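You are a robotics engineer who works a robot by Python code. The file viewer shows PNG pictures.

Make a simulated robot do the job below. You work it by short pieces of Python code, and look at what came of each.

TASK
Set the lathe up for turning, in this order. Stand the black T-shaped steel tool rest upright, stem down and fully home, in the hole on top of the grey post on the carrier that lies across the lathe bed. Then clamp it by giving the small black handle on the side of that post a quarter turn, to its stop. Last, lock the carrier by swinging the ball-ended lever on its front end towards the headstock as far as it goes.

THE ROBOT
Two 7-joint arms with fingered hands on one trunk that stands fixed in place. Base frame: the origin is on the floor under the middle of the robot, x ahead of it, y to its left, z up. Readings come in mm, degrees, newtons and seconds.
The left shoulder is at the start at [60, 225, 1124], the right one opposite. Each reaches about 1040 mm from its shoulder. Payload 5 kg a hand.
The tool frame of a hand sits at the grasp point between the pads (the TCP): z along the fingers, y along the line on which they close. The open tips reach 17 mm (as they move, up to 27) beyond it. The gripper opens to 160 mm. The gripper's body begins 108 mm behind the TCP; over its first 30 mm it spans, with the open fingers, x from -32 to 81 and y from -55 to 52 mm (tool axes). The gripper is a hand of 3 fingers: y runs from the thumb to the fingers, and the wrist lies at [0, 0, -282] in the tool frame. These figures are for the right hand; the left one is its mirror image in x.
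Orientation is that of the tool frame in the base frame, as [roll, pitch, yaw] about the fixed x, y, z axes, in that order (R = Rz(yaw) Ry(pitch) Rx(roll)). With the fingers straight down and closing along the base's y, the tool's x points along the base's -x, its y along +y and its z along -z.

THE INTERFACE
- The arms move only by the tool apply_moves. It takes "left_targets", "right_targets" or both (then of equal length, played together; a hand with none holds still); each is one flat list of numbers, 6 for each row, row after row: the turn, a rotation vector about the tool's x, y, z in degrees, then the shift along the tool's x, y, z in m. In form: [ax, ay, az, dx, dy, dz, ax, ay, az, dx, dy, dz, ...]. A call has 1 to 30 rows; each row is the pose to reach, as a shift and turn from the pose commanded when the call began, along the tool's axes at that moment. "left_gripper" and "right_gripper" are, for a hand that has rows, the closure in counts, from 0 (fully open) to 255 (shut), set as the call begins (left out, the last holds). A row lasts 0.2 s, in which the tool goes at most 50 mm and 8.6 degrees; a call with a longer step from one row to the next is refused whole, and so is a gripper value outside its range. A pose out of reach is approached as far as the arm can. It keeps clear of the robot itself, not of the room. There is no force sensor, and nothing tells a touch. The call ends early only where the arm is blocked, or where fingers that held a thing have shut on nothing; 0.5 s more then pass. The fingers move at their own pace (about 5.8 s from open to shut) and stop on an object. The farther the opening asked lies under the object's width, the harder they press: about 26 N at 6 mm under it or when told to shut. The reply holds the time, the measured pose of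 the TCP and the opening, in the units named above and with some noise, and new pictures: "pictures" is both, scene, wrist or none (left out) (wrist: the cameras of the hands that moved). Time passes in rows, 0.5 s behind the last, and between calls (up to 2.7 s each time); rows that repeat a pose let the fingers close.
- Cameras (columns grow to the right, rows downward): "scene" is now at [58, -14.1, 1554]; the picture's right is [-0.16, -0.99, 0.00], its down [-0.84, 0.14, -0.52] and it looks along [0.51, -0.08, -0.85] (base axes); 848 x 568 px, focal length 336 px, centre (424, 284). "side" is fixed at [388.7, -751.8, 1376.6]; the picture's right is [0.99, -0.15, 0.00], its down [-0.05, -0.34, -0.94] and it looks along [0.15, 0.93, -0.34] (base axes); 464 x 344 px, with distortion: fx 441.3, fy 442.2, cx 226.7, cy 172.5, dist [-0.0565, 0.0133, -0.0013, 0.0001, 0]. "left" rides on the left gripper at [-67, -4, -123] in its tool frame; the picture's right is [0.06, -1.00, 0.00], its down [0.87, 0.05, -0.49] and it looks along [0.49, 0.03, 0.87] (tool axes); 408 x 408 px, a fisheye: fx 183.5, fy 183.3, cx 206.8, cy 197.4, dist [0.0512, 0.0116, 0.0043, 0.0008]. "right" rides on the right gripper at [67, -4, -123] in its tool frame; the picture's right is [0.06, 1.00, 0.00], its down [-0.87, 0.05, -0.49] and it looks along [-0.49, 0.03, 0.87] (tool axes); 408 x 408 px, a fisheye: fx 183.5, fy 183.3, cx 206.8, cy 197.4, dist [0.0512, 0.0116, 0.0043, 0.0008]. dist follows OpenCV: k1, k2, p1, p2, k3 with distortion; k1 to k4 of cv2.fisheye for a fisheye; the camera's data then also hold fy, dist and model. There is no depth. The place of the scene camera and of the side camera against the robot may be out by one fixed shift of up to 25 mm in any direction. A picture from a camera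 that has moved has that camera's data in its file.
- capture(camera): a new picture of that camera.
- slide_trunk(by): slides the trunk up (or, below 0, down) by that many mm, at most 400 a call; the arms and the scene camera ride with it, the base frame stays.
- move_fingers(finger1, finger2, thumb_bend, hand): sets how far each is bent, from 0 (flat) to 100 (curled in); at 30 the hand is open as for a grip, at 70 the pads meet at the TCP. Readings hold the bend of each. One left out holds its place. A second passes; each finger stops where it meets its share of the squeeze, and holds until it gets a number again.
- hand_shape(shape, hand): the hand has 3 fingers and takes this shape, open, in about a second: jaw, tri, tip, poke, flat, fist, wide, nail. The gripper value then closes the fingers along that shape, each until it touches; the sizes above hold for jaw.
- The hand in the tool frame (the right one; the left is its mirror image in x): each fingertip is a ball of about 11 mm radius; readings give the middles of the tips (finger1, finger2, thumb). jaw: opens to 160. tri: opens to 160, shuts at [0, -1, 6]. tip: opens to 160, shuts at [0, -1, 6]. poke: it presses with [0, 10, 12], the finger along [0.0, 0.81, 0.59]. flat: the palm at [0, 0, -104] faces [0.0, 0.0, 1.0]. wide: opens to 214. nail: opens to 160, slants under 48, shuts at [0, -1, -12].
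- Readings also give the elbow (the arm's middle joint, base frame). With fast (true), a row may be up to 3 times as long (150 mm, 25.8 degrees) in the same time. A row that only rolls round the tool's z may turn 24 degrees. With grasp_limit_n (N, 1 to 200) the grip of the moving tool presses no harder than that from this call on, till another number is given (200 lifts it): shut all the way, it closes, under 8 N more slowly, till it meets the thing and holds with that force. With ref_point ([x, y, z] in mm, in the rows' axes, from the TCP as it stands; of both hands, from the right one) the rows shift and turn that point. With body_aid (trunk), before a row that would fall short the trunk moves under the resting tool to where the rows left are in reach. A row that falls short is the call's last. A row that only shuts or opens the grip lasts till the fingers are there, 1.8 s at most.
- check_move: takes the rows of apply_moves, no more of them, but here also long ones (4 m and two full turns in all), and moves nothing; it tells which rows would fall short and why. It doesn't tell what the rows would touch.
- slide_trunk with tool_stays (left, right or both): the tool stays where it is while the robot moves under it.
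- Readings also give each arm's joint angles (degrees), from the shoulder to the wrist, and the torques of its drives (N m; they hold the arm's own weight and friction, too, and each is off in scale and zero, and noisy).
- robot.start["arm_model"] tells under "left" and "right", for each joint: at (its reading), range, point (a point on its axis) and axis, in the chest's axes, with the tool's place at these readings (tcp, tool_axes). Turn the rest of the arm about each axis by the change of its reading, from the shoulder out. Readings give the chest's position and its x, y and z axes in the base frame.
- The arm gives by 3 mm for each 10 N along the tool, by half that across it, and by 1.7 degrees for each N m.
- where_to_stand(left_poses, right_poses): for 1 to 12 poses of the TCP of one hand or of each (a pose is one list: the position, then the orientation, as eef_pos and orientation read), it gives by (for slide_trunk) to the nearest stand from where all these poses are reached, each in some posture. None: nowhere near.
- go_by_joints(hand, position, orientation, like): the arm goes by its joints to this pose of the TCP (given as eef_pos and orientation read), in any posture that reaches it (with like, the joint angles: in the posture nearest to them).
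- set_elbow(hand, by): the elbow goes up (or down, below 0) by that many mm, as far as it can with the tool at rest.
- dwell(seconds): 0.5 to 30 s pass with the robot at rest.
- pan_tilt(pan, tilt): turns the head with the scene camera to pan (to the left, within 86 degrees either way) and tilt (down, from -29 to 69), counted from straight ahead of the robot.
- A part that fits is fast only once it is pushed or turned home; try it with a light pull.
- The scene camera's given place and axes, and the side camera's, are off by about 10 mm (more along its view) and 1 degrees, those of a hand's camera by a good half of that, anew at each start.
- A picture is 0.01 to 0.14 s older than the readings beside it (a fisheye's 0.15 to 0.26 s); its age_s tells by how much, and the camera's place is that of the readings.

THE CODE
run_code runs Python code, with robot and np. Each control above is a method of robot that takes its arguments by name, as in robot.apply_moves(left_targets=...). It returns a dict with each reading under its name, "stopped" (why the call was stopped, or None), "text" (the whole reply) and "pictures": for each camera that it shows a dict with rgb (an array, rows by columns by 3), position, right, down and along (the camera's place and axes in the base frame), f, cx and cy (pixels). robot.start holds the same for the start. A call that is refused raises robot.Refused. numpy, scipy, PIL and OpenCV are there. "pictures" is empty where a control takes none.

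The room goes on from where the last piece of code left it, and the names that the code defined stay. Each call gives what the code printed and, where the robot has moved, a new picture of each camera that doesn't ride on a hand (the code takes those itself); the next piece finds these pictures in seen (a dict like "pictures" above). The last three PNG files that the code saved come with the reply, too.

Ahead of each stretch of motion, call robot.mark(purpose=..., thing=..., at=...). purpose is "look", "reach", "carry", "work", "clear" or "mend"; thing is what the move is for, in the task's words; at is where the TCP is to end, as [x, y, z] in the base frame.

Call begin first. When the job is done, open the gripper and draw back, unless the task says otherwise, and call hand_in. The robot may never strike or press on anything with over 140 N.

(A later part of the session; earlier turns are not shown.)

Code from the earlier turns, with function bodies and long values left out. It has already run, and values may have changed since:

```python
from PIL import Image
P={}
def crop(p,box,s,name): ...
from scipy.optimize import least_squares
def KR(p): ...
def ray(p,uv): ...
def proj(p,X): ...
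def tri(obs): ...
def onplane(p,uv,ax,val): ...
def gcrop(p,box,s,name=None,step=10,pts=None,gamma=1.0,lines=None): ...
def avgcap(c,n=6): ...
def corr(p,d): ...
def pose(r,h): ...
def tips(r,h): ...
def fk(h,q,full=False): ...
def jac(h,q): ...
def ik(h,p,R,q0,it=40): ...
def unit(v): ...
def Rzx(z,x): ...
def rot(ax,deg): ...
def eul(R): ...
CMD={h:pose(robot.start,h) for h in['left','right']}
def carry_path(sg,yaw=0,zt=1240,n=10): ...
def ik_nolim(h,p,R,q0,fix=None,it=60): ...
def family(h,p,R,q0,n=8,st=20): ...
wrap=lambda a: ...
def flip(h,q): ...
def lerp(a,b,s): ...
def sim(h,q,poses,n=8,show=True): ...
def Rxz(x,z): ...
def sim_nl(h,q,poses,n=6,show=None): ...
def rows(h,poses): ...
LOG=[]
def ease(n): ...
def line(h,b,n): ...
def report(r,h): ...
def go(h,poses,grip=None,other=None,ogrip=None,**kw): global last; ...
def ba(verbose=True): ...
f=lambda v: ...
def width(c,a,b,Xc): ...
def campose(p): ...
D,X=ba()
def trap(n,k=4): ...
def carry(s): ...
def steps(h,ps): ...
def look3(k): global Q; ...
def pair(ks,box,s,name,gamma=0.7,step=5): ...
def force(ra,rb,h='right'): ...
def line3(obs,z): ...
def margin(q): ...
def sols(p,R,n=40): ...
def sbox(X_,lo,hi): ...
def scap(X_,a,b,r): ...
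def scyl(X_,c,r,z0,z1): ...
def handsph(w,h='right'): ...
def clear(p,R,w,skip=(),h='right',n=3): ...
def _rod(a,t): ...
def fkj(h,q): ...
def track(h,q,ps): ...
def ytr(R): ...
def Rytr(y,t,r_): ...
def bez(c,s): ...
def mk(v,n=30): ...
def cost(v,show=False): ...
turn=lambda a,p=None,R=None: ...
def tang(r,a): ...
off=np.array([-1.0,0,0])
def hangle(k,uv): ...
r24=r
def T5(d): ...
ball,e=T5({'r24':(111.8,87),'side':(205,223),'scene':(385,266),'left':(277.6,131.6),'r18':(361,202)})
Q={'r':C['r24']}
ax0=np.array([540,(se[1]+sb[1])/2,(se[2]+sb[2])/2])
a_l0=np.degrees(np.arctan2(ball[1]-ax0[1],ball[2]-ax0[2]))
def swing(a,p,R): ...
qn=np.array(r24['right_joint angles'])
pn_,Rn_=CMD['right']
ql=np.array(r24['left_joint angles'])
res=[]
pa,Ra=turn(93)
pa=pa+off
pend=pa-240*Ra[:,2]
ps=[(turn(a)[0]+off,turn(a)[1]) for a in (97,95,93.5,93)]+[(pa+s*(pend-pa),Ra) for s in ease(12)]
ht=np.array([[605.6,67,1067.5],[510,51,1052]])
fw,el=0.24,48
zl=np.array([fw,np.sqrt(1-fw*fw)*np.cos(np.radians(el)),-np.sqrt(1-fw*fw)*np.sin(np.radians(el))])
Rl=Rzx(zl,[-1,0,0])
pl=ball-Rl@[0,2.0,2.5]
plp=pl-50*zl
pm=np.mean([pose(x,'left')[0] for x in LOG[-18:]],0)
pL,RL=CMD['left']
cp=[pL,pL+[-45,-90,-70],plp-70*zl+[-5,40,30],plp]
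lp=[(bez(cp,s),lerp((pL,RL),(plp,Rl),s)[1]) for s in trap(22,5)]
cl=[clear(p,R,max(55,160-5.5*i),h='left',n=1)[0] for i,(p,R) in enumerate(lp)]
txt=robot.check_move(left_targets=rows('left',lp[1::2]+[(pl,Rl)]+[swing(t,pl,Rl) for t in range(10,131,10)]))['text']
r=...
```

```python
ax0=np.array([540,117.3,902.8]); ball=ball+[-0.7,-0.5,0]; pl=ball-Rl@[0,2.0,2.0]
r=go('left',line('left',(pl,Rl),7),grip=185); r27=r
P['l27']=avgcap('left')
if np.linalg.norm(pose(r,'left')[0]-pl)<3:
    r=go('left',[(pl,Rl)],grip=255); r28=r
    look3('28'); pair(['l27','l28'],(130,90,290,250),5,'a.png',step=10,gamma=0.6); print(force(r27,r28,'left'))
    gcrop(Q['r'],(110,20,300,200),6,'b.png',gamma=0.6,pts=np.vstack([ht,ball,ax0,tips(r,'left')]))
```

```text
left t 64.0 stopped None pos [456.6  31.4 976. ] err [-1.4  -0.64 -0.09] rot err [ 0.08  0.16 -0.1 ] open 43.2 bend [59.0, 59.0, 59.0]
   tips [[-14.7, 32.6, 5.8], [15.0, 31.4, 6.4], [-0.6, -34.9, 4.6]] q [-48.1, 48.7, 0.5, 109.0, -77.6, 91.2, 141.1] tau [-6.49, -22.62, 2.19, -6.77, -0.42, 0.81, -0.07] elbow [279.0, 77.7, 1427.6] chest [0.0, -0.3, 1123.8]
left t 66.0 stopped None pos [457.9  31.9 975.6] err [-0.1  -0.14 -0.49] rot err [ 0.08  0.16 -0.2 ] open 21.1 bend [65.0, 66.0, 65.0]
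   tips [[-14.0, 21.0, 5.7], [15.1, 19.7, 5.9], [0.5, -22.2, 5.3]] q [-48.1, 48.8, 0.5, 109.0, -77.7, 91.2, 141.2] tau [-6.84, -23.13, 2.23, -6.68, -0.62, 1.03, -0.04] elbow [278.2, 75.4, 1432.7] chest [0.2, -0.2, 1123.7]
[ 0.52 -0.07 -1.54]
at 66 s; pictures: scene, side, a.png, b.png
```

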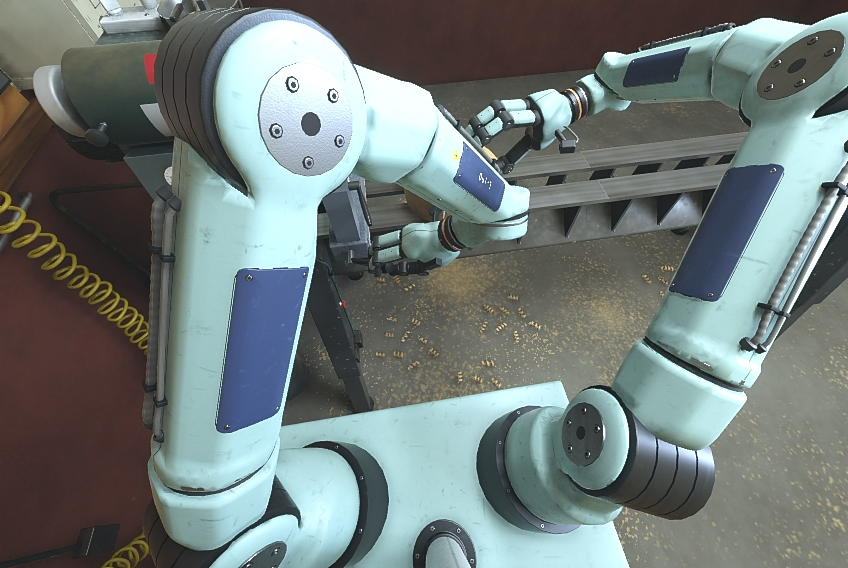

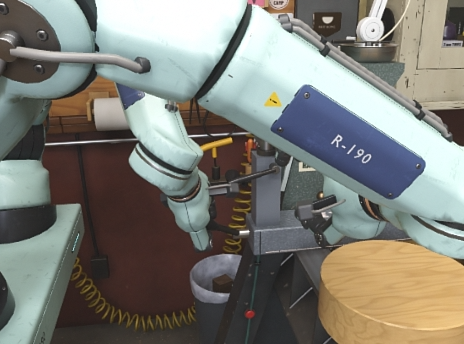

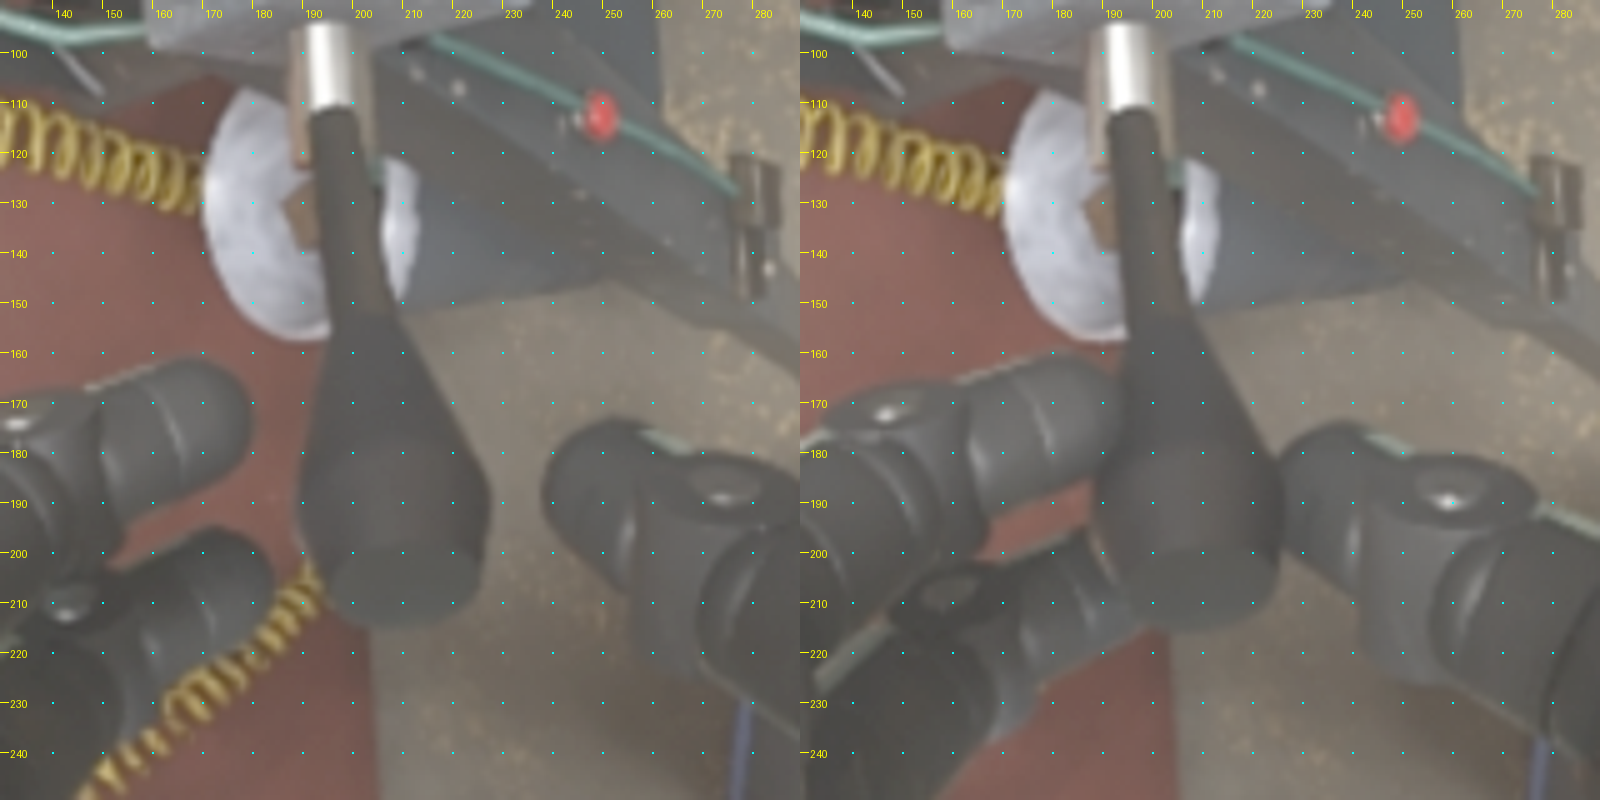

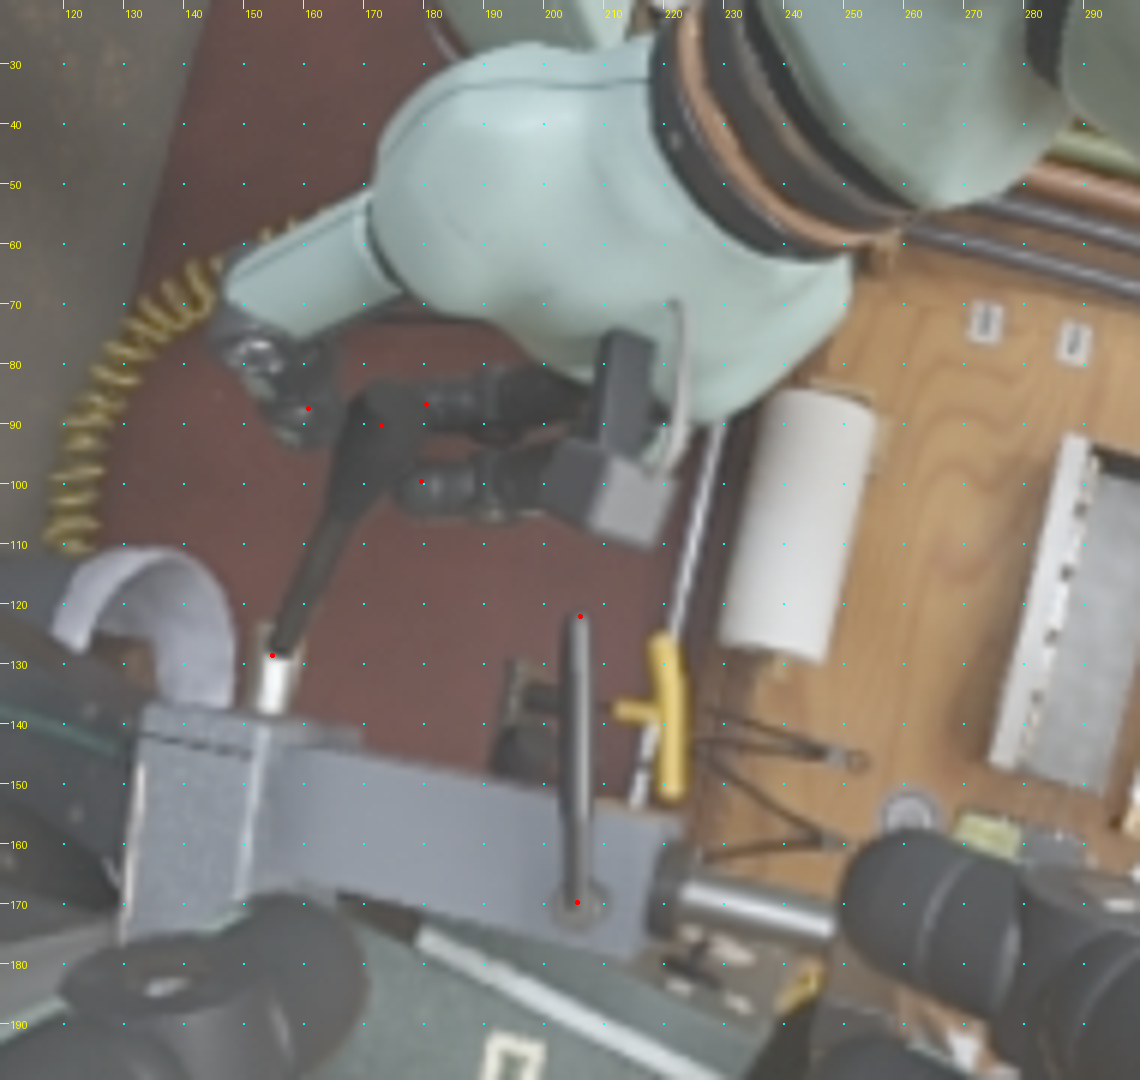

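```python
robot.mark(purpose='work',thing='ball-ended lever on the front end of the carrier',at=[float(v) for v in swing(97,pl,Rl)[0]])
def llag(r):
    p,R=pose(r,'left'); e=p-CMD['left'][0]; rad=unit((CMD['left'][0]-ax0)*[0,1,1]); t=np.cross([-1,0,0],rad)
    return round(float(-e@t),1),round(float(e@rad),1),round(float(e[0]),1),round(-22.2-r['left_fingertips'][2][1],1)
al=55
r=go('left',[swing(al*s,pl,Rl) for s in trap(16,3)]); r29=r; print('lag, radial, axial, thumb',llag(r))
look3('29'); pair(['l28','l29'],(130,70,290,250),5,'a.png',step=10,gamma=0.6)
gcrop(Q['r'],(110,20,300,200),6,'b.png',gamma=0.6,pts=np.vstack([ht,ax0]))
```

```text
left t 70.1 stopped None pos [ 457.7  126.6 1015.1] err [-0.3  -1.83  0.42] rot err [-0.01 -0.18  0.01] open 19.2 bend [65.0, 67.0, 65.0]
   tips [[-15.6, 20.4, 5.9], [15.0, 17.9, 6.1], [0.5, -22.2, 5.3]] q [-6.2, 8.4, 9.4, 134.5, -33.8, 32.1, 118.1] tau [-2.14, -15.14, 1.66, -10.09, -0.85, -0.11, -0.05] elbow [155.5, 341.8, 1497.6] chest [0.1, -0.7, 1122.9]
lag, radial, axial, thumb (1.9, 0.2, -0.3, 0.0)
at 70 s; pictures: scene, side, a.png, b.png
```

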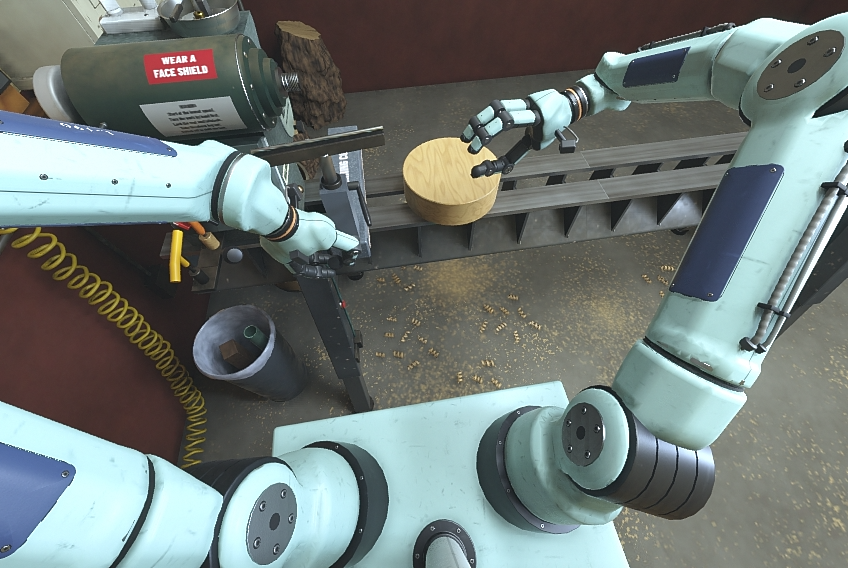

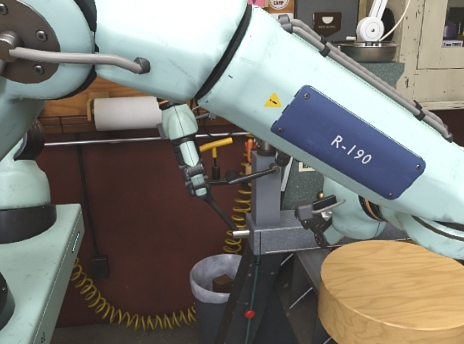

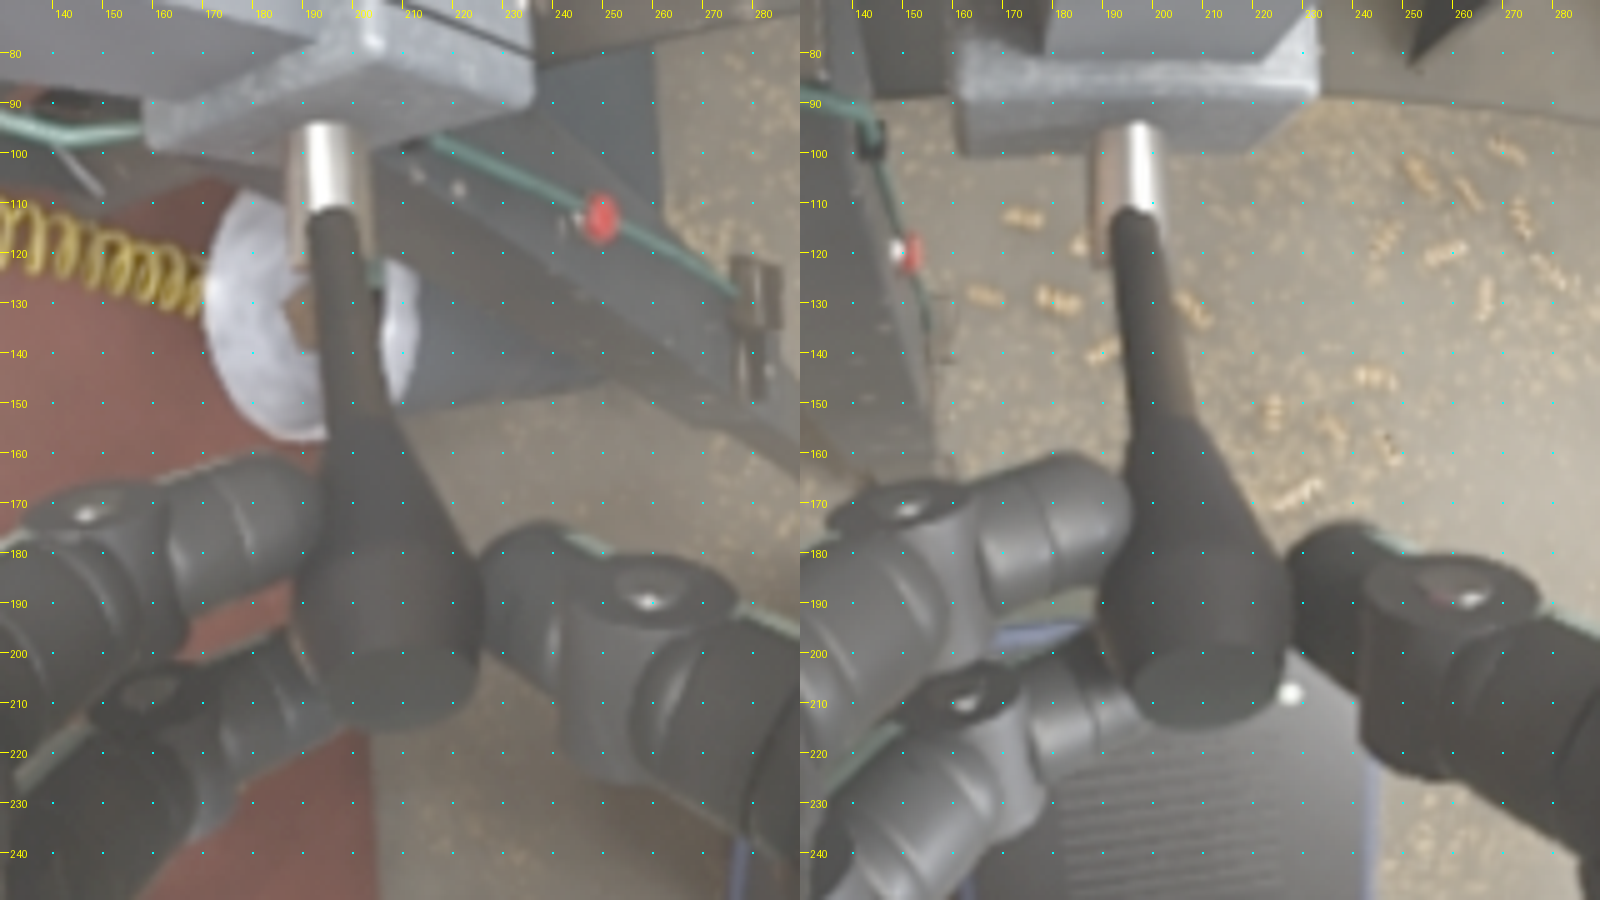

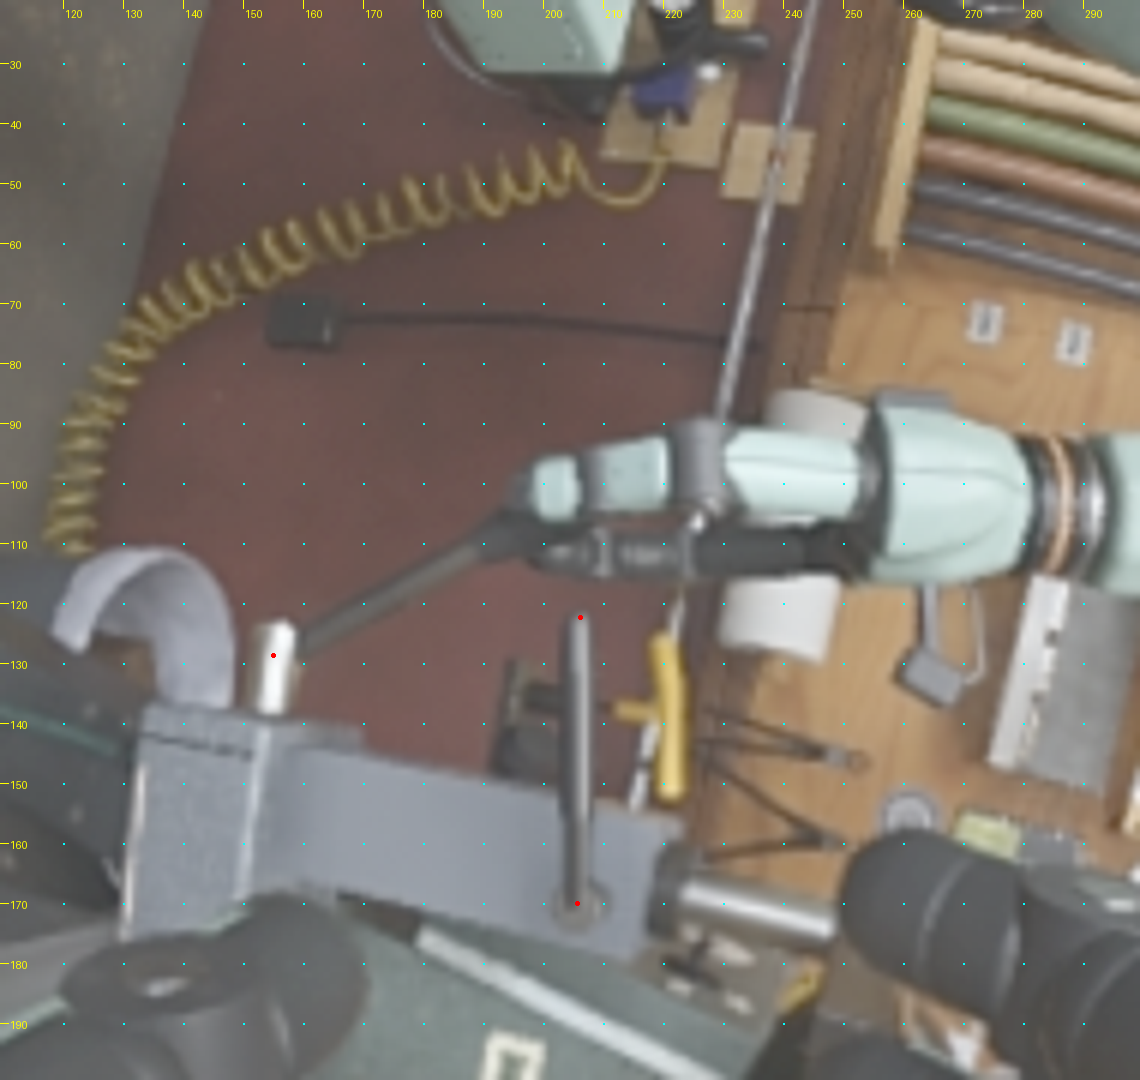

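```python
P['sc29']=avgcap('scene')
Image.fromarray(np.vstack([gcrop(P[k],(240,115,410,200),5,gamma=0.7) for k in ['sc24','sc25','sc29']])).save('a.png')
pair(['r25','r26','r29'],(190,130,300,220),5,'b.png',step=10,gamma=0.6)
```

```text
at 70 s; pictures: a.png, b.png
```

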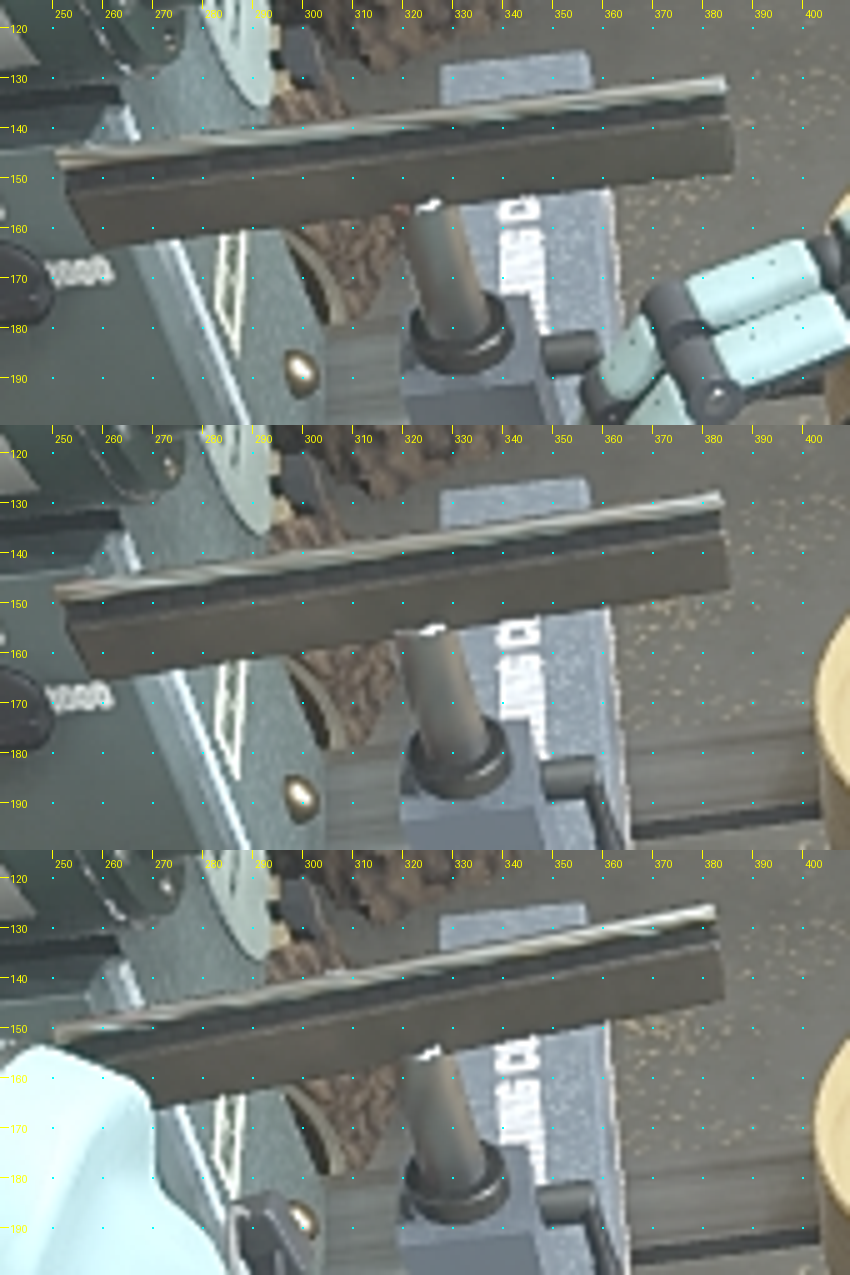

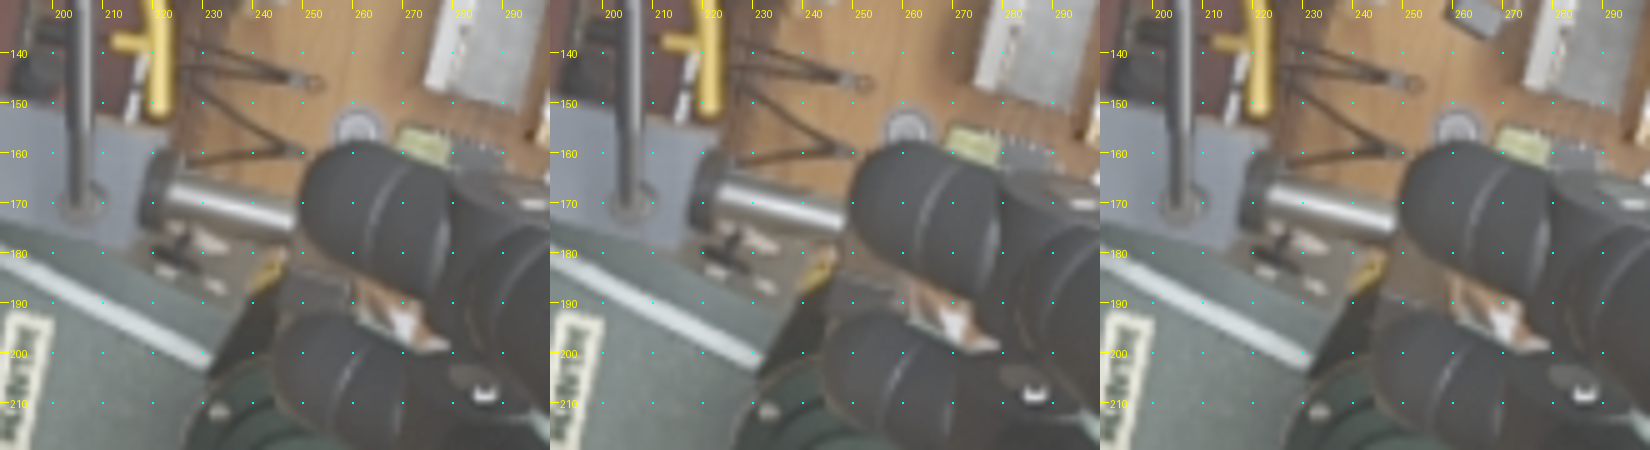

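```python
print('retreat clearance',min(clear(p,R,55,skip=['handle'],n=1)[0][::-1] for p,R in ps))
while al<112:
    a2=al+(15 if al<80 else 10)
    r=go('left',[swing(al+(a2-al)*s,pl,Rl) for s in trap(5 if al<80 else 4,2)],pl and None if False else None); al=a2
    lg=llag(r); print('angle',al,'lag, radial, axial, thumb',lg)
    if r['stopped'] or lg[0]+lg[3]>6 or abs(lg[1])>5: break
r30=r; look3('30'); pair(['l29','l30'],(130,70,290,250),5,'a.png',step=10,gamma=0.6)
P['sc30']=avgcap('scene'); gcrop(P['sc30'],(200,115,410,300),6,'b.png',gamma=0.7)
```

```text
retreat clearance (21, 'bar')
left t 71.5 stopped None pos [ 457.3  153.9 1007.4] err [-0.7  -3.11 -0.58] rot err [-0.01  0.13  0.08] open 19.1 bend [65.0, 67.0, 65.0]
   tips [[-15.6, 20.4, 5.9], [15.0, 17.9, 6.1], [0.5, -22.2, 5.3]] q [16.4, 6.9, 15.3, 135.9, 8.1, 28.4, 69.0] tau [-1.12, -15.5, 1.0, -9.14, -0.23, -0.94, -0.16] elbow [144.9, 373.0, 1489.5] chest [0.0, -0.8, 1122.9]
angle 70 lag, radial, axial, thumb (2.7, -1.6, -0.7, 0.0)
left t 73.0 stopped None pos [457.4 165.5 999.1] err [ -0.6  -17.38   4.98] rot err [-0.05  0.   -0.58] open 20.5 bend [72.0, 73.0, 62.0]
   tips [[-15.8, 8.9, 2.4], [14.4, 5.3, 0.7], [0.8, -34.9, 7.7]] q [36.1, 12.1, 21.4, 135.0, 31.8, 38.6, 31.8] tau [10.02, -20.79, -11.42, -12.69, -2.11, -6.56, 0.15] elbow [167.7, 412.3, 1465.2] chest [-0.6, -3.2, 1123.9]
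angle 85 lag, radial, axial, thumb (17.0, -6.1, -0.6, 12.7)
at 73 s; pictures: scene, side, a.png, b.png
```

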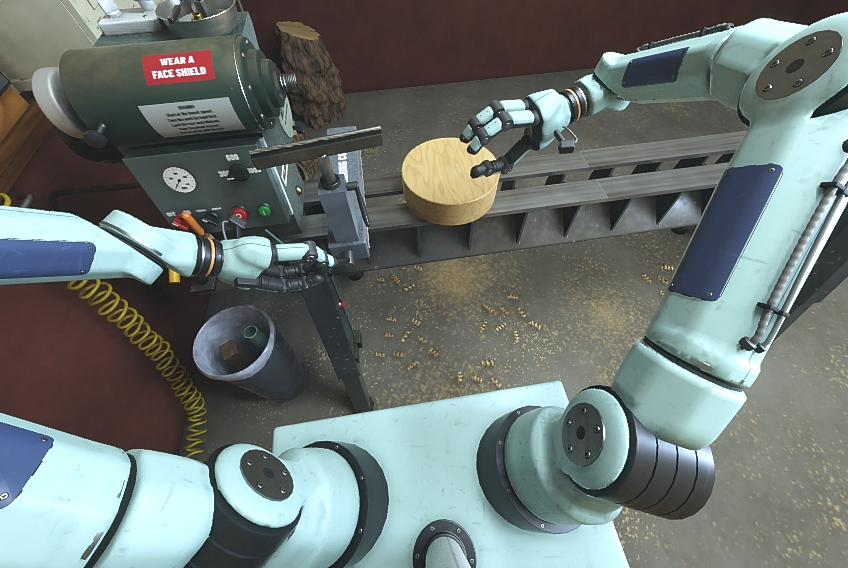

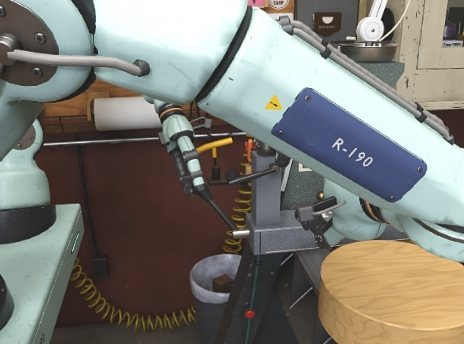

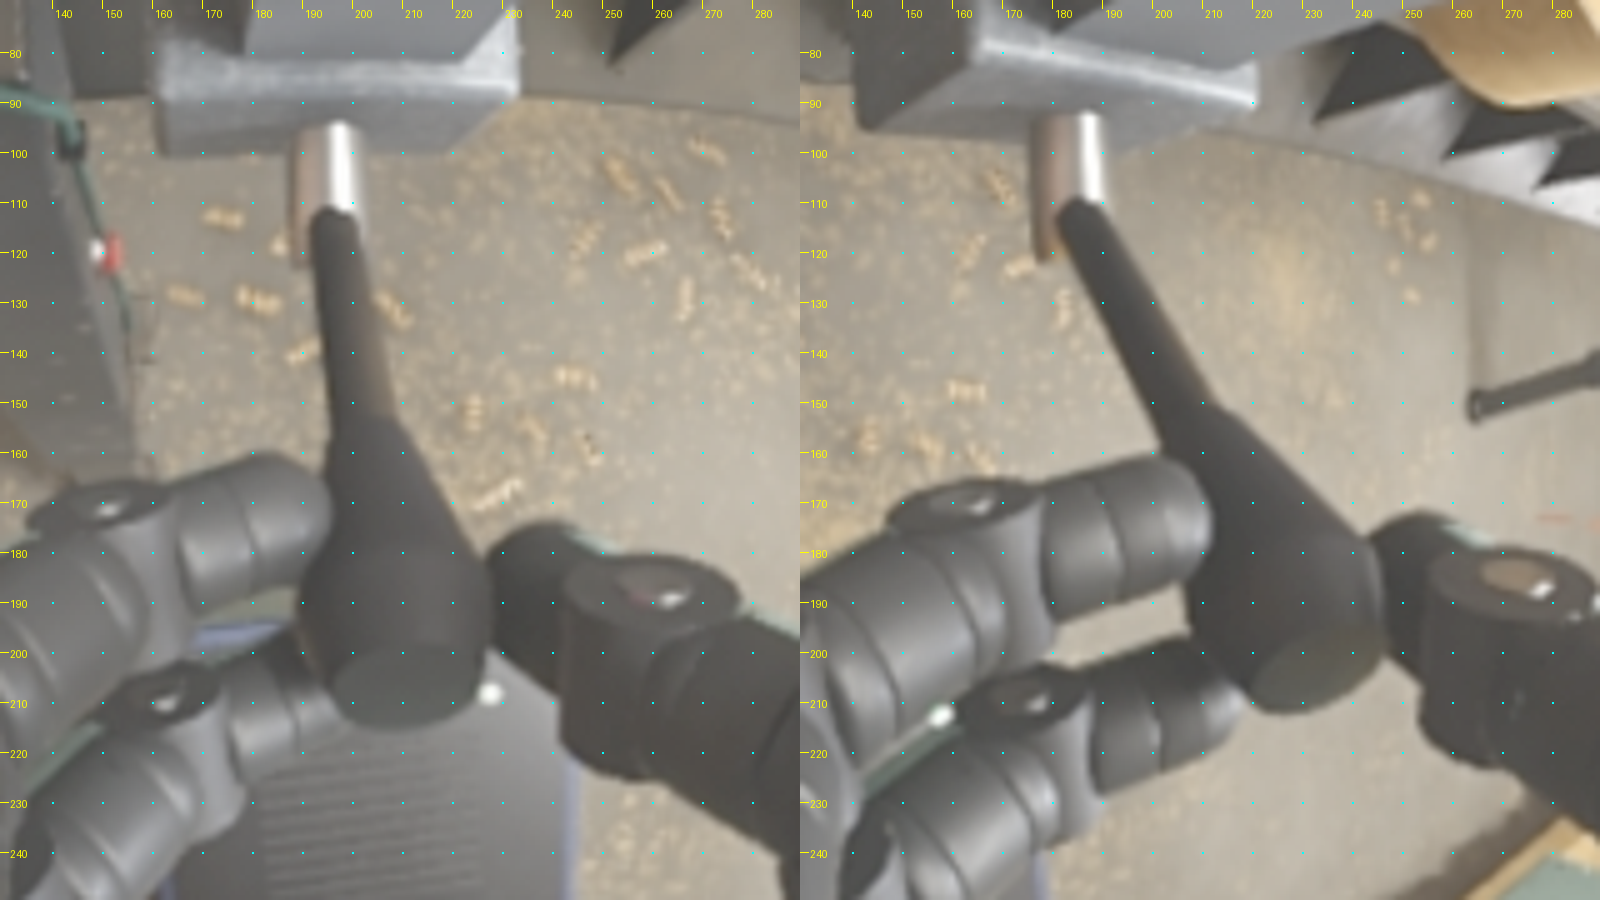

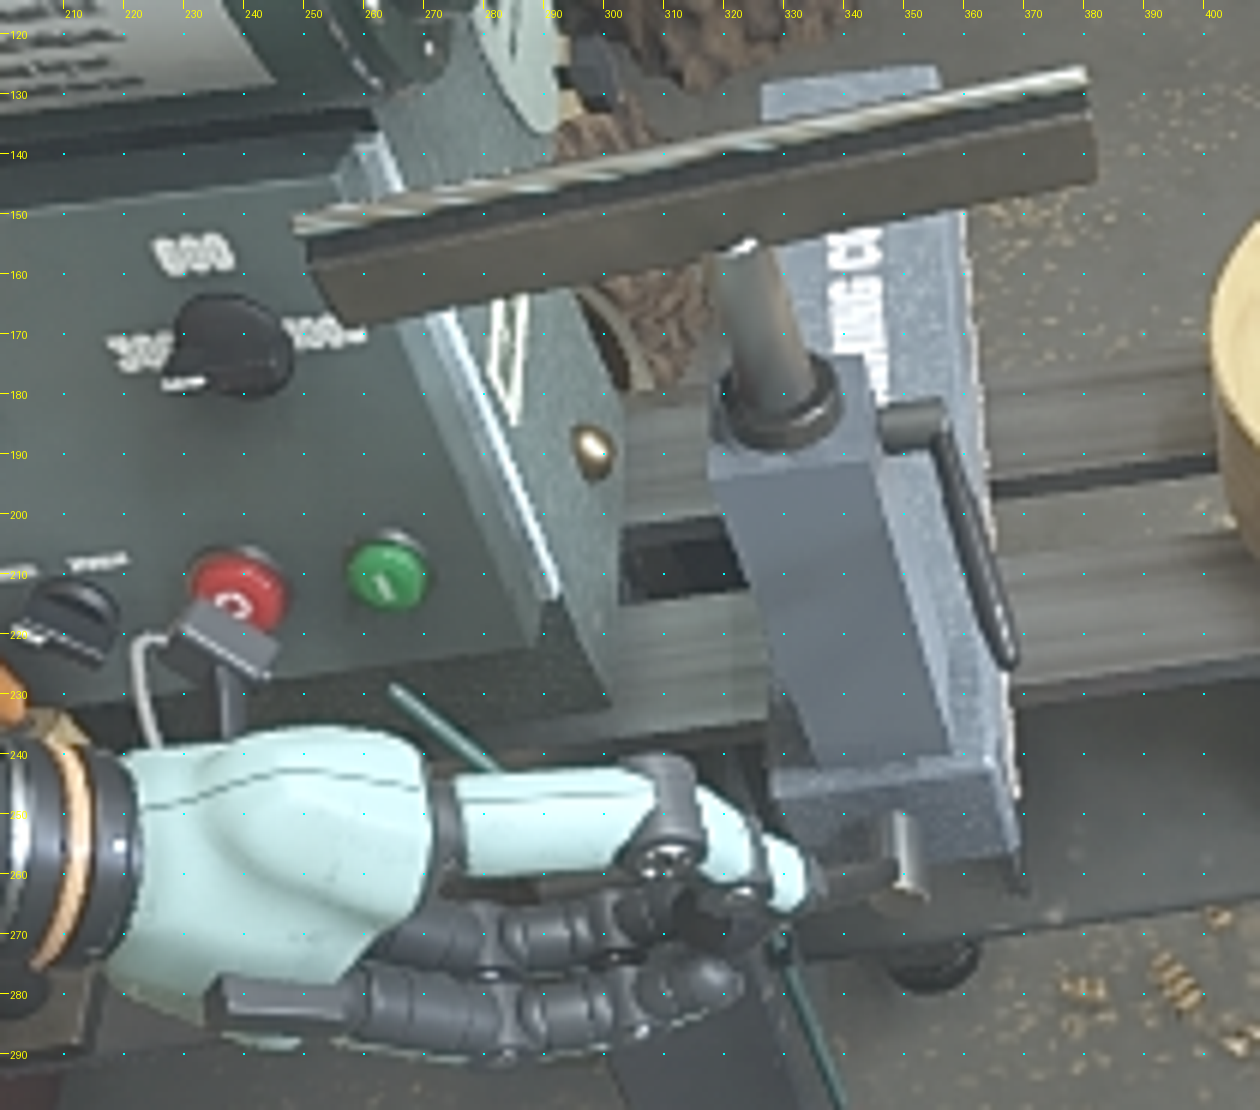

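```python
def lang(k,uv,cam='left'):
    t=onplane(corr(P[k],D[cam]),uv,0,ball[0]); o,d=ray(corr(P[k],D[cam]),uv)
    f=lambda a:np.cross(swing(a[0],ball,Rl)[0]-o,d); s=least_squares(f,[50]); return s.x.round(1),np.linalg.norm(s.fun).round(1)
print(lang('l28',(207,191)),lang('l29',(208.3,191)),lang('l30',(226.3,190)))
for x in LOG[-3:]:
    t=tips(x,'left'); c=(t[0]+t[1])/4+t[2]/2; print(np.degrees(np.arctan2(c[1]-ax0[1],c[2]-ax0[2]))-a_l0)
print(force(LOG[-2],LOG[-1],'left'))
pair(['r29','r30'],(130,60,290,200),5,'a.png',step=10,gamma=0.6)
```

```text
(array([0.5]), np.float64(1.5)) (array([53.1]), np.float64(0.3)) (array([68.9]), np.float64(1.3))
52.17199610470933
66.68114327319603
67.49831062833842
[  6.55 -31.66   1.08]
at 73 s; pictures: a.png
```

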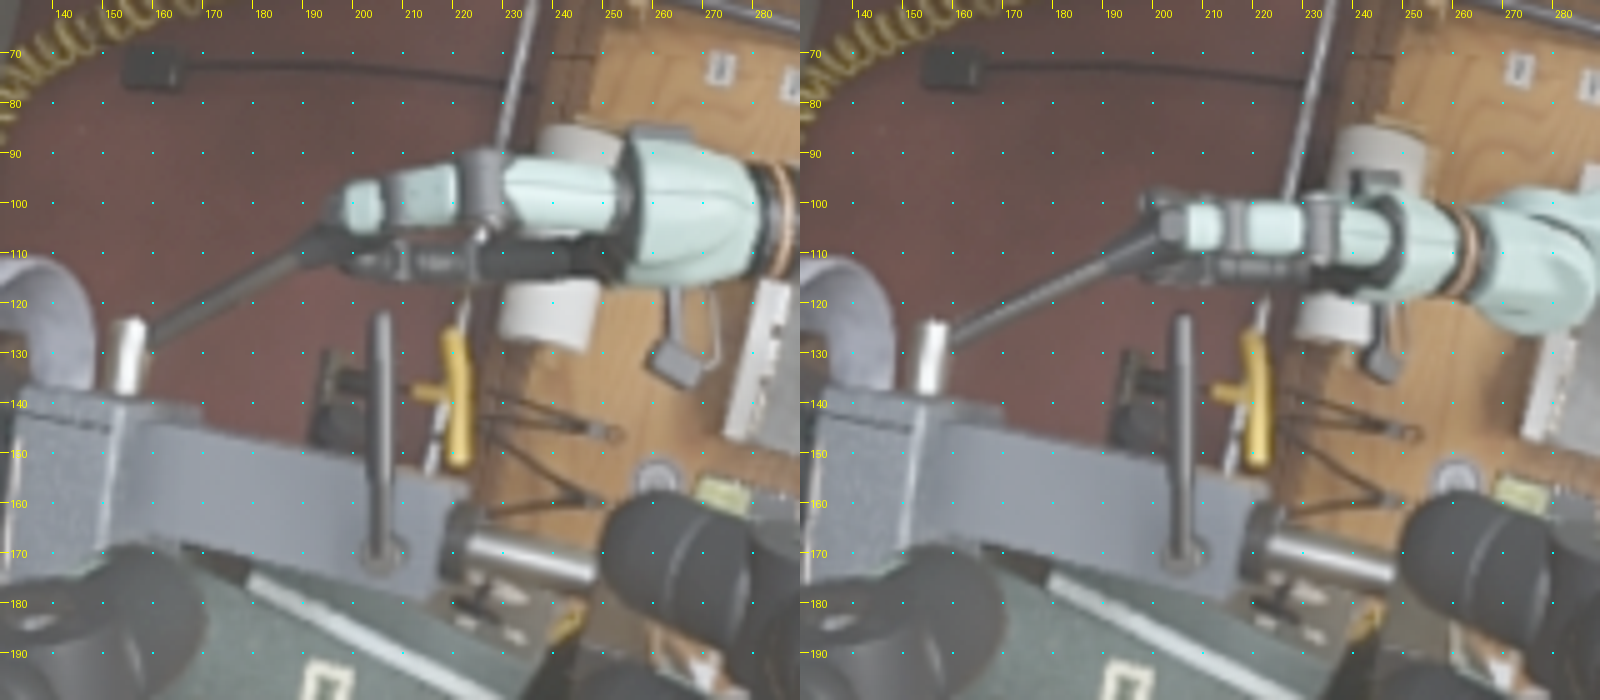

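```python
pa,Ra=swing(70,pl,Rl); pend=pa-140*Ra[:,2]+[-15,0,0]
robot.mark(purpose='clear',thing='ball-ended lever on the front end of the carrier',at=[float(v) for v in pend])
ps=[swing(85-15*s,pl,Rl) for s in trap(7,2)]+[(pa+s*(pend-pa),Ra) for s in ease(11)]
print([clear(p,R,min(160,20+5.5*i),skip=['lever'],h='left',n=1)[0] for i,(p,R) in enumerate(ps)][::3],clear(pend,Ra,160,skip=['lever'],h='left'))
r=go('left',ps,grip=0); r31=r
look3('31'); P['sc31']=avgcap('scene')
b69=swing(69,ball,Rl)[0]; pts=np.vstack([ht,b69,ax0])
gcrop(corr(P['sc31'],D['scene']),(220,115,410,300),6,'a.png',gamma=0.7,pts=pts)
gcrop(Q['l'],(110,10,330,230),5,'b.png',gamma=0.6,pts=pts)
gcrop(Q['r'],(130,70,290,210),7,'c.png',gamma=0.6,pts=pts)
```

```text
[('bar', 88), ('bar', 71), ('bar', 66), ('bar', 74), ('bar', 100), ('bar', 135)] [('bar', 144), ('yT', 148), ('head', 151)]
left t 77.1 stopped None pos [ 410.6  221.3 1128.5] err [1.2  0.49 0.52] rot err [ 0.04 -0.26  0.08] open 159.6 bend [30.0, 30.0, 29.0]
   tips [[-15.1, 89.8, 6.9], [15.6, 90.8, 6.4], [-0.3, -91.5, 4.2]] q [21.0, -12.6, 12.1, 129.6, 0.0, 59.7, 57.2] tau [-2.69, -9.37, 3.2, -9.33, 0.61, 0.34, -0.05] elbow [15.3, 335.6, 1511.2] chest [-0.3, -0.2, 1123.7]
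at 77 s; pictures: scene, side, a.png, b.png, c.png
```

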